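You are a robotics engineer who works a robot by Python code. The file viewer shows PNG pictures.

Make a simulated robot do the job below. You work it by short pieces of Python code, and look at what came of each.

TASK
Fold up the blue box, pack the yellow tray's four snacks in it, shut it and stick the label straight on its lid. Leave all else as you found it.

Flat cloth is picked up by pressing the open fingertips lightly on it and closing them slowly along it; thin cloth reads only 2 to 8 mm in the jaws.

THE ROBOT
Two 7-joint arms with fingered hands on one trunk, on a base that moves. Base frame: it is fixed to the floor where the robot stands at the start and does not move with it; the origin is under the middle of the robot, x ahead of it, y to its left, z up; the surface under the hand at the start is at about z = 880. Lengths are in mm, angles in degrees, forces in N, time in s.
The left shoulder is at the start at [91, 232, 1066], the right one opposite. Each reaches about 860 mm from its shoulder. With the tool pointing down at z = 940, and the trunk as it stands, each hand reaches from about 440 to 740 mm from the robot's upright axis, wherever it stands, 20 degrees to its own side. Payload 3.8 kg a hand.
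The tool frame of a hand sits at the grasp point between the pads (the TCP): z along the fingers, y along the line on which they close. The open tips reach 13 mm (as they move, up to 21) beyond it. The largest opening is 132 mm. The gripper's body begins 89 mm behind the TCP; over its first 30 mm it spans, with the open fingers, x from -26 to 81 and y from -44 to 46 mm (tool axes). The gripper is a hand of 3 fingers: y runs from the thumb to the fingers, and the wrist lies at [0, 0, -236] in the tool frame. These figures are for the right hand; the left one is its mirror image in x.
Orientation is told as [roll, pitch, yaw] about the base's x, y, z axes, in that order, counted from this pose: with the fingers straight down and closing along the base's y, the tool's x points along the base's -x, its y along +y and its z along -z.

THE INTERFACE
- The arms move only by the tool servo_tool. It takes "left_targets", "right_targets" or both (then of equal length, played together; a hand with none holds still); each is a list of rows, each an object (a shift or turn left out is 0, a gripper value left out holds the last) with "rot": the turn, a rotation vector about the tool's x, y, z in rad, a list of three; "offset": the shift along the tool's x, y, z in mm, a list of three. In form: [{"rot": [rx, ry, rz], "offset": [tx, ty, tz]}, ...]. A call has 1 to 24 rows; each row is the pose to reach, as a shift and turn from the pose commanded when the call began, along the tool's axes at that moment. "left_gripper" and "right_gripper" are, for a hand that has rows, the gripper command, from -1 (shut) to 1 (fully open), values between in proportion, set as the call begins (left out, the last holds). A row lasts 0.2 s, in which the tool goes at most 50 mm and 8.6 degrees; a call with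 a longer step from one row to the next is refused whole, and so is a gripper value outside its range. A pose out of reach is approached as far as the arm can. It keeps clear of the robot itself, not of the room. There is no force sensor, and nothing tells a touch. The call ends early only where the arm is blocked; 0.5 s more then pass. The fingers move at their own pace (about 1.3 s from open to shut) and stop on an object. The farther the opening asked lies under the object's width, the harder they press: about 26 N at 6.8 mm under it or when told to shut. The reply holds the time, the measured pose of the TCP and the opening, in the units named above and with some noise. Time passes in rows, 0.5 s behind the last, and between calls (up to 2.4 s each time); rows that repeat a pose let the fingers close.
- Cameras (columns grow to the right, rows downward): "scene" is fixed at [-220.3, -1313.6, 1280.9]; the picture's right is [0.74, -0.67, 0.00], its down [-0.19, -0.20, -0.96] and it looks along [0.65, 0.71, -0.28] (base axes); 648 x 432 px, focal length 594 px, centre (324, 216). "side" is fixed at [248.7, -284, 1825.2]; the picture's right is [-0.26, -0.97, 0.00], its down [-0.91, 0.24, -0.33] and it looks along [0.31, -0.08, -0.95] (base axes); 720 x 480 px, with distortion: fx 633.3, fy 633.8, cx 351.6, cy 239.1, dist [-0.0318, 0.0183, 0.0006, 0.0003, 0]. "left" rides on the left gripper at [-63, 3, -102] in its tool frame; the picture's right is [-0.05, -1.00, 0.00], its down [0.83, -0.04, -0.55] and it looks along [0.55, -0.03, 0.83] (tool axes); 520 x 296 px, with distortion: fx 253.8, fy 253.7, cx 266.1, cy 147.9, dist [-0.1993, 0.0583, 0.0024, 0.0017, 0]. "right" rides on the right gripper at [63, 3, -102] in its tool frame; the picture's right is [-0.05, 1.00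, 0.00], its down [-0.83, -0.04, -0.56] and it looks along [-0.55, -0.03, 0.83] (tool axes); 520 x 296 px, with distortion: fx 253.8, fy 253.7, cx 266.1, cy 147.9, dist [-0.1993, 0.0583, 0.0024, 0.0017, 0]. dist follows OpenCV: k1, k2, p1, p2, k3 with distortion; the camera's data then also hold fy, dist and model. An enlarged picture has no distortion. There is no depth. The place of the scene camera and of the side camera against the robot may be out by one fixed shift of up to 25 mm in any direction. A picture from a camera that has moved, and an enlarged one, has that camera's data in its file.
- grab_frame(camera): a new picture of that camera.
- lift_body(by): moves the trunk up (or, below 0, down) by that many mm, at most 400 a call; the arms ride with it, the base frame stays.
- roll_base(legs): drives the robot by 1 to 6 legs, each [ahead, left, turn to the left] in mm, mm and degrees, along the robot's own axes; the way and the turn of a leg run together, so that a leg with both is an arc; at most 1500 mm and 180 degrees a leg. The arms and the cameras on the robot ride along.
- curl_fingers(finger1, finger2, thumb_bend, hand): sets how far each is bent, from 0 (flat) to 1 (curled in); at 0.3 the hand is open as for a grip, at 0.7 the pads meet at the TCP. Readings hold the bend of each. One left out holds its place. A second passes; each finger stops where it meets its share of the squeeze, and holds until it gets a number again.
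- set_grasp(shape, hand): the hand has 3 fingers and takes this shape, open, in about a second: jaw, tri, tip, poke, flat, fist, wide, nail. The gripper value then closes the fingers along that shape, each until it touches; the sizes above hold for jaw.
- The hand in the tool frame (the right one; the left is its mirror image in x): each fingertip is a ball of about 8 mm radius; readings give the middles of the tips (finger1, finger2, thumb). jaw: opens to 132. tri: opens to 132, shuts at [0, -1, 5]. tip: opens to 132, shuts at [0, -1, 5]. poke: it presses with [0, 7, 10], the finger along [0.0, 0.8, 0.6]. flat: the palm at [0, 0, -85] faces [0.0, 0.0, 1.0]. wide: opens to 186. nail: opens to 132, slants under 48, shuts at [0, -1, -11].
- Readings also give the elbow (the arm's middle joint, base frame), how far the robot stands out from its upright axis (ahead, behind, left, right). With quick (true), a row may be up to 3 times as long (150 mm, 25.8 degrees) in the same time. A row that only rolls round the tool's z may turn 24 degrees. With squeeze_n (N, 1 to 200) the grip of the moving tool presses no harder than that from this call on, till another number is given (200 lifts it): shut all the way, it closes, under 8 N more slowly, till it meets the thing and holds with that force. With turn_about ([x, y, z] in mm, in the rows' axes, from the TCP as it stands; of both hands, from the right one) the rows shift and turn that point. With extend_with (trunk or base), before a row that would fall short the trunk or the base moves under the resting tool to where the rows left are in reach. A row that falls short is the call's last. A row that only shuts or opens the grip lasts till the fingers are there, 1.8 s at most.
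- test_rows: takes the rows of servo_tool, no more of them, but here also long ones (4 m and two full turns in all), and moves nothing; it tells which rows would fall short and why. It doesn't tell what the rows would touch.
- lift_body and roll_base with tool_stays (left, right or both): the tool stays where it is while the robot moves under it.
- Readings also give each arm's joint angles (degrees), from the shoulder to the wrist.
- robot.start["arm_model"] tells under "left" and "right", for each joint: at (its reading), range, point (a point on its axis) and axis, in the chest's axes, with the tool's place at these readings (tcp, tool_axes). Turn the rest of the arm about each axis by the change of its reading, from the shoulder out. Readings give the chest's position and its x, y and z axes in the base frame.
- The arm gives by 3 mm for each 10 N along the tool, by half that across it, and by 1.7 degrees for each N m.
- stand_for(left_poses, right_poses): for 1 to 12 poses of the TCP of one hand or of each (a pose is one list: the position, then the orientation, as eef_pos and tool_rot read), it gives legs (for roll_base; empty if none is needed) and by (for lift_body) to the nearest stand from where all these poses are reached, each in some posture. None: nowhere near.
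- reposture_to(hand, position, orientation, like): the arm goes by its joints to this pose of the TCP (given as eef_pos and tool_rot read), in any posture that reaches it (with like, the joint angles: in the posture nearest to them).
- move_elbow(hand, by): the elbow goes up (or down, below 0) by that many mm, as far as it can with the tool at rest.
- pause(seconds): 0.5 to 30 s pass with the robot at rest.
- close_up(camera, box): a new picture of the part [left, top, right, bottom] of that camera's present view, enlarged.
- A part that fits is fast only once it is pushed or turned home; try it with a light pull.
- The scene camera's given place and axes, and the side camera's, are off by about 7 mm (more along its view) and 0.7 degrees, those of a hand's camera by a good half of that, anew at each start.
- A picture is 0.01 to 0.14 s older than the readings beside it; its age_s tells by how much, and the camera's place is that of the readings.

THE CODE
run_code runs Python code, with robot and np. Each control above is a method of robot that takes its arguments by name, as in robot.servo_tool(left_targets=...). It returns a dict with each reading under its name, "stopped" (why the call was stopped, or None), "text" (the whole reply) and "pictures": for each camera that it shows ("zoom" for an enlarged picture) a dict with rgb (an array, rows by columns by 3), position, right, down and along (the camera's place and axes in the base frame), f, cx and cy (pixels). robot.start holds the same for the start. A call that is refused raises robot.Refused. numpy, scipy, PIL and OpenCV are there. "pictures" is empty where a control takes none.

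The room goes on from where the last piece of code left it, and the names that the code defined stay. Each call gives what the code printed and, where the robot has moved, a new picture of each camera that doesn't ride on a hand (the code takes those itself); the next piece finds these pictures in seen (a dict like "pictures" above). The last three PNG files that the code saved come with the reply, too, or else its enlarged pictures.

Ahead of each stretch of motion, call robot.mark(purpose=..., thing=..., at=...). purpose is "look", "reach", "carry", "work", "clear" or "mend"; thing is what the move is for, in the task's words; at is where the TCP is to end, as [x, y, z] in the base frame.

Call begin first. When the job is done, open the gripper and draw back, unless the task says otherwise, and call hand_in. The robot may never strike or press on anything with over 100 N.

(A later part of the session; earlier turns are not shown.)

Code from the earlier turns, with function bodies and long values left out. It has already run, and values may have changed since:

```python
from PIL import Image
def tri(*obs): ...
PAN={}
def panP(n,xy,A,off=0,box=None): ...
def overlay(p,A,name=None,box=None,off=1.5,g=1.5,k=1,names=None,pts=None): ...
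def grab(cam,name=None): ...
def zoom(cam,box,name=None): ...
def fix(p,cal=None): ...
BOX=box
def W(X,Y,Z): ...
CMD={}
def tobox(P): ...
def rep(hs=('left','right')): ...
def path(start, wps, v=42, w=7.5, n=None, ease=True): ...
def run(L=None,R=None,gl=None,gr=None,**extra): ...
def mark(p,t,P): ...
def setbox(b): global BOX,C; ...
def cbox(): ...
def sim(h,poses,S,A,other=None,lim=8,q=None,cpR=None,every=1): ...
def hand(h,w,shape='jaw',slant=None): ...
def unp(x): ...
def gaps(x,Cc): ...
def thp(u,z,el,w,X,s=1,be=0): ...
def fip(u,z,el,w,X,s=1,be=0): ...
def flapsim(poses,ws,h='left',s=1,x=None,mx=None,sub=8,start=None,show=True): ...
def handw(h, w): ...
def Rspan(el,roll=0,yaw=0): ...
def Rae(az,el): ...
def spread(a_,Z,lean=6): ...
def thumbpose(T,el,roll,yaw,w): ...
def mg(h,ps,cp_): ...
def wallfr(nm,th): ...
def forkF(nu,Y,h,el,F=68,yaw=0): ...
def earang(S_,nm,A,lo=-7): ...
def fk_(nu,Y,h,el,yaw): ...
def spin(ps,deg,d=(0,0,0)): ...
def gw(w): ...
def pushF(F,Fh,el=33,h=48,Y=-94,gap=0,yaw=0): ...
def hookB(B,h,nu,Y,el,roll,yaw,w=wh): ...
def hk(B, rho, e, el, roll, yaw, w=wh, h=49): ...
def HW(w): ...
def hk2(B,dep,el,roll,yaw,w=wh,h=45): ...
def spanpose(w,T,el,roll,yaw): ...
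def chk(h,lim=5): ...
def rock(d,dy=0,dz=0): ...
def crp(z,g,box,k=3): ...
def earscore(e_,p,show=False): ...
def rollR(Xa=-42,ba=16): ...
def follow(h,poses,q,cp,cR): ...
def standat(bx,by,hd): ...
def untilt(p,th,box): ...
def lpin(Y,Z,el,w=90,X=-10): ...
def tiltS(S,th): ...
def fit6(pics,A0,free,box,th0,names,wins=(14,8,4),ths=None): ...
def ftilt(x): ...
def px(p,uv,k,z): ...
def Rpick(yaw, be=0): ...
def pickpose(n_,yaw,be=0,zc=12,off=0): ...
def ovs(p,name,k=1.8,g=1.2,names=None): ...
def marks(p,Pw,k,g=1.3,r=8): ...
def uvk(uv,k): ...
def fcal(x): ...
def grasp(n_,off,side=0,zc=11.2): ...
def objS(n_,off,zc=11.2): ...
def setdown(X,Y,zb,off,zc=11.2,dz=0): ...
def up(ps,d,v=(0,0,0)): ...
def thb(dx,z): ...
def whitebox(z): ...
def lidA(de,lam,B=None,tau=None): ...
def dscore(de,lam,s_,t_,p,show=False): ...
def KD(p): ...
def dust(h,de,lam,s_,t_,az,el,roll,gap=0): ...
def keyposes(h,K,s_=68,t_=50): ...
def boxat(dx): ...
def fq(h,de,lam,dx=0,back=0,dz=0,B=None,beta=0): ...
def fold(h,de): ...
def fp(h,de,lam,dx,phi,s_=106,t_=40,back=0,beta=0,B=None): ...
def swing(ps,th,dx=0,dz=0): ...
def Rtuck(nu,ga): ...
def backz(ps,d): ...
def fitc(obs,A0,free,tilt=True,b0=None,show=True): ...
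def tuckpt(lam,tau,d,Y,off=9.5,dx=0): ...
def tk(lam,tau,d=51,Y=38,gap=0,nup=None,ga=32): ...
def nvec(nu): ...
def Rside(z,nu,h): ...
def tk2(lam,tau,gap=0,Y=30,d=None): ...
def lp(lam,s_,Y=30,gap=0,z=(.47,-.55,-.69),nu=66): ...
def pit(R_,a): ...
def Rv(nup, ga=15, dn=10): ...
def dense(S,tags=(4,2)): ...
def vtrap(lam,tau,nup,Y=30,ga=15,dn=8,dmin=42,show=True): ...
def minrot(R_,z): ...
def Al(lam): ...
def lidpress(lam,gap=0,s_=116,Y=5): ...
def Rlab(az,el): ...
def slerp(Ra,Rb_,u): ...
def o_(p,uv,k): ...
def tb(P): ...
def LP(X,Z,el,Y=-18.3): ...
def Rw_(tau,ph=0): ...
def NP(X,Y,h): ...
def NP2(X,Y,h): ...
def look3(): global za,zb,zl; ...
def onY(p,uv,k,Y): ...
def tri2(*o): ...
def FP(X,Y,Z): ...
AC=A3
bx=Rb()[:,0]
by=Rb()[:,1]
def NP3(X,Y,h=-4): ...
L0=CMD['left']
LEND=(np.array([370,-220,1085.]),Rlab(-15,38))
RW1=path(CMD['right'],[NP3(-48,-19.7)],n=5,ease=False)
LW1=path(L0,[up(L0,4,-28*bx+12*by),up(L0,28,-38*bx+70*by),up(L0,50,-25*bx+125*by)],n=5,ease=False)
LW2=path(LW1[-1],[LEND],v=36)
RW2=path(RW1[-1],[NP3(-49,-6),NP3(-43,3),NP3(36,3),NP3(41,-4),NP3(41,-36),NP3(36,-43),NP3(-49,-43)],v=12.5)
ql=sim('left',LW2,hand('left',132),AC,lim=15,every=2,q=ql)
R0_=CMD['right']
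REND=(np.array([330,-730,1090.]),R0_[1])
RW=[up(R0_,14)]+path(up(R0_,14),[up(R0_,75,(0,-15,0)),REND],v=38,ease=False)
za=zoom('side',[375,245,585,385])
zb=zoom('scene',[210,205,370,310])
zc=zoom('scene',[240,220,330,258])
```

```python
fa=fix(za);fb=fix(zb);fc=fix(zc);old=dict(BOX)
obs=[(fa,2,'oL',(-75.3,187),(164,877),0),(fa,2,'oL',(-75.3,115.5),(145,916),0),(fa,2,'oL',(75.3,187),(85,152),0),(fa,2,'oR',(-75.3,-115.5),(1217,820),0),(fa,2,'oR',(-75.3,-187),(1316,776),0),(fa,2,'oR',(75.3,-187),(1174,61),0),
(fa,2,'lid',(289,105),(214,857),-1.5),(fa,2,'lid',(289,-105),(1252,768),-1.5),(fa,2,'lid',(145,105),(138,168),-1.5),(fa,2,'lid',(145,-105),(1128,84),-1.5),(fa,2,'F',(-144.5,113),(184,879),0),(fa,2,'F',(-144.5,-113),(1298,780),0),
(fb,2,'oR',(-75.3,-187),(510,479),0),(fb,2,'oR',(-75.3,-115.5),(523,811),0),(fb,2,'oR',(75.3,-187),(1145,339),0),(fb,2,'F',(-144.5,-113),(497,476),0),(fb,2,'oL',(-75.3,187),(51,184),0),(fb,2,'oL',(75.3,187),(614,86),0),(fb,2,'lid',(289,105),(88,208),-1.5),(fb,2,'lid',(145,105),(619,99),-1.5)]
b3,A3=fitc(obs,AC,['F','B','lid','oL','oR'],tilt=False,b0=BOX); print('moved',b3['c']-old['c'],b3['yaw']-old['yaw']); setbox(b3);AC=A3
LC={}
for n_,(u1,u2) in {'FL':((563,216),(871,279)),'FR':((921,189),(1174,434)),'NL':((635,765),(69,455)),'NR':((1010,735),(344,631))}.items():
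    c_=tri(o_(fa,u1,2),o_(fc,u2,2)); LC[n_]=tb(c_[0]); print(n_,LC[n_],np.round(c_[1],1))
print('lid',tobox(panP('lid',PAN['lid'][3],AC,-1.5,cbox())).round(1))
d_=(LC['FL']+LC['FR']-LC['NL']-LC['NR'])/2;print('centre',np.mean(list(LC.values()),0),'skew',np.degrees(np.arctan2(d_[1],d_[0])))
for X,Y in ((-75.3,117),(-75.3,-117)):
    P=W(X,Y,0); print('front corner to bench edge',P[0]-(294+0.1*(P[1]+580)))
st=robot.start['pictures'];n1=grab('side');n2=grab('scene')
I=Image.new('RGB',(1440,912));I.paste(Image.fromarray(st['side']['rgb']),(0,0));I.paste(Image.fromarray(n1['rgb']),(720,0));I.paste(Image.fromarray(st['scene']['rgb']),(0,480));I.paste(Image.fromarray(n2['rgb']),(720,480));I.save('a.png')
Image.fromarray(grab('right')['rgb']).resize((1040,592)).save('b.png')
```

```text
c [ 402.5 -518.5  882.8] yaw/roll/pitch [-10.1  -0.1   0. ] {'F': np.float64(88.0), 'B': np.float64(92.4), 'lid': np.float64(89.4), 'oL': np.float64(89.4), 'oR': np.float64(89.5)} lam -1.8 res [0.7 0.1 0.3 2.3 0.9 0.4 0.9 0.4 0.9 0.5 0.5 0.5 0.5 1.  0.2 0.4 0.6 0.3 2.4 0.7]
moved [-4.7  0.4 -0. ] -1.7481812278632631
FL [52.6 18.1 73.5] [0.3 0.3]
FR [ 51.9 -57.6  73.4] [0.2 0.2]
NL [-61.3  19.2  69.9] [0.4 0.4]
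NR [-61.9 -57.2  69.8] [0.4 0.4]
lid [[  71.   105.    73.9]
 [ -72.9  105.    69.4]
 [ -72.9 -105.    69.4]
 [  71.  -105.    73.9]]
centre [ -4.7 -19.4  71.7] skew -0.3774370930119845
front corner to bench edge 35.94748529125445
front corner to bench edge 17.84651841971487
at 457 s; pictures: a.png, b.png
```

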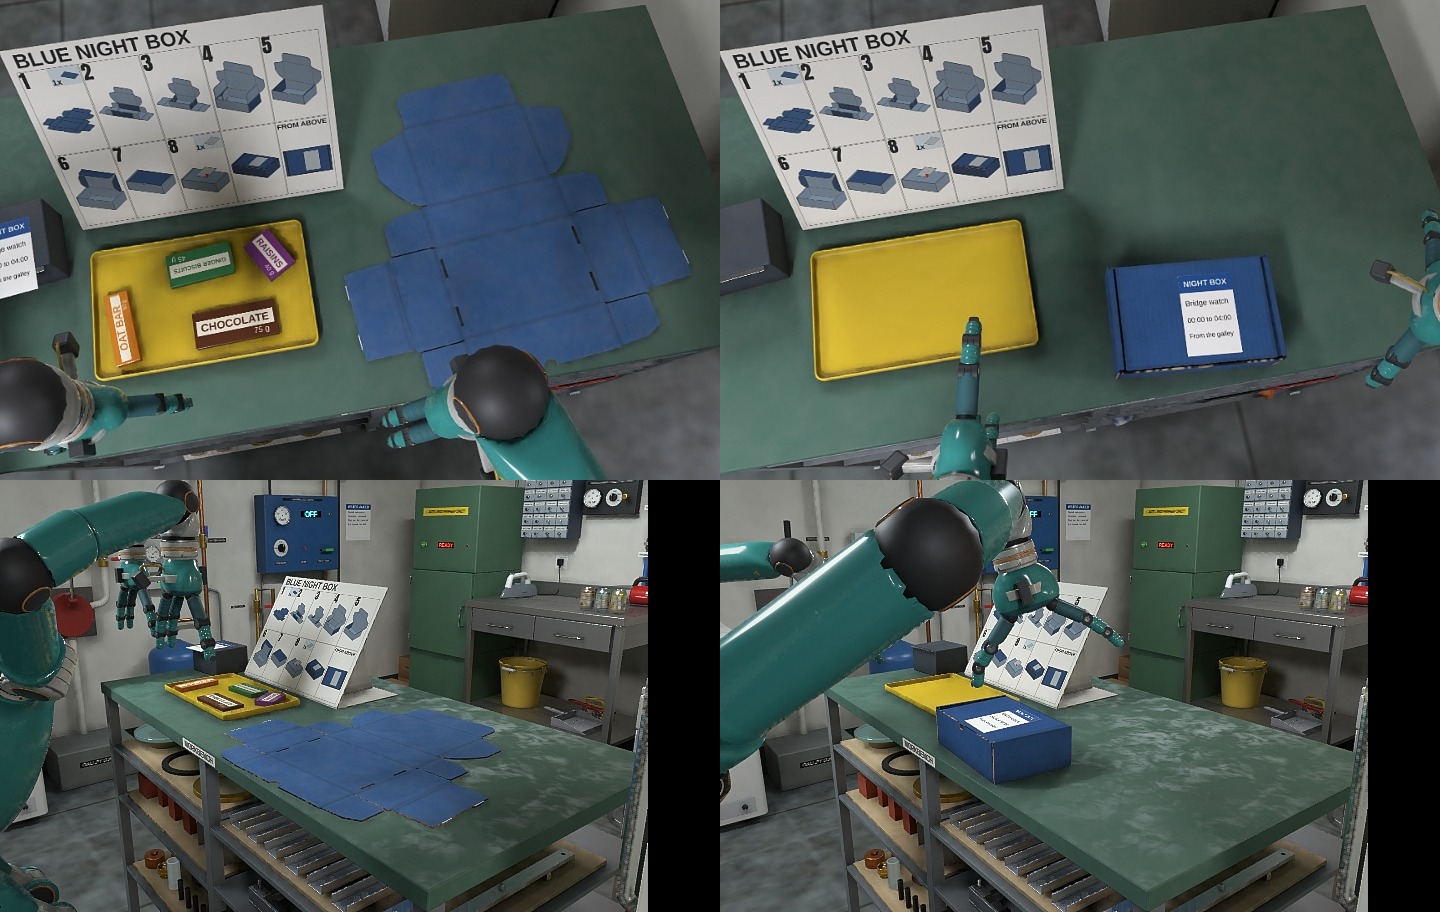

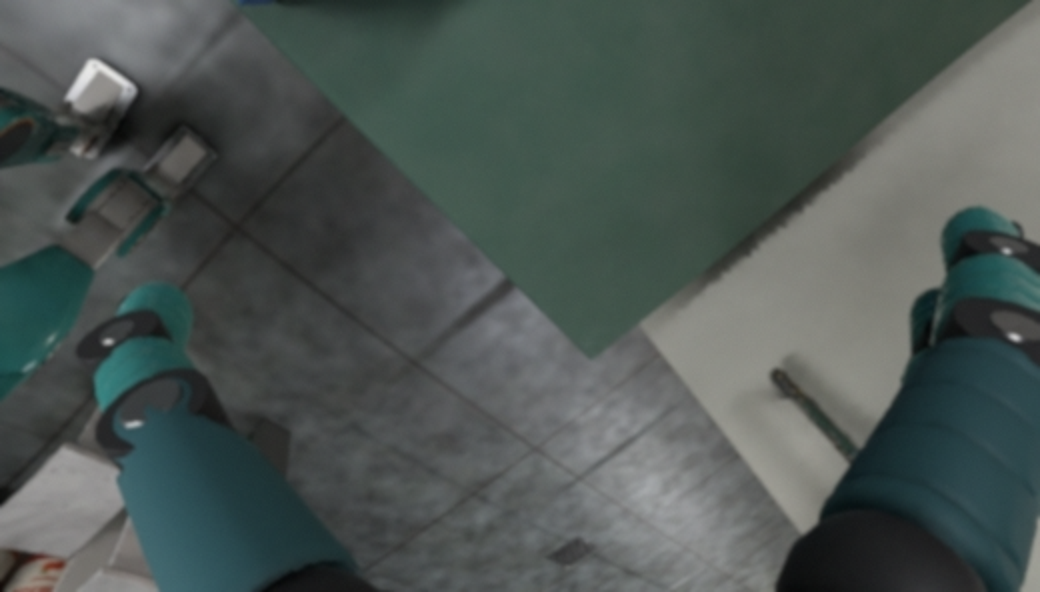

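Request:
hand_in()

```text
Handed in.
```

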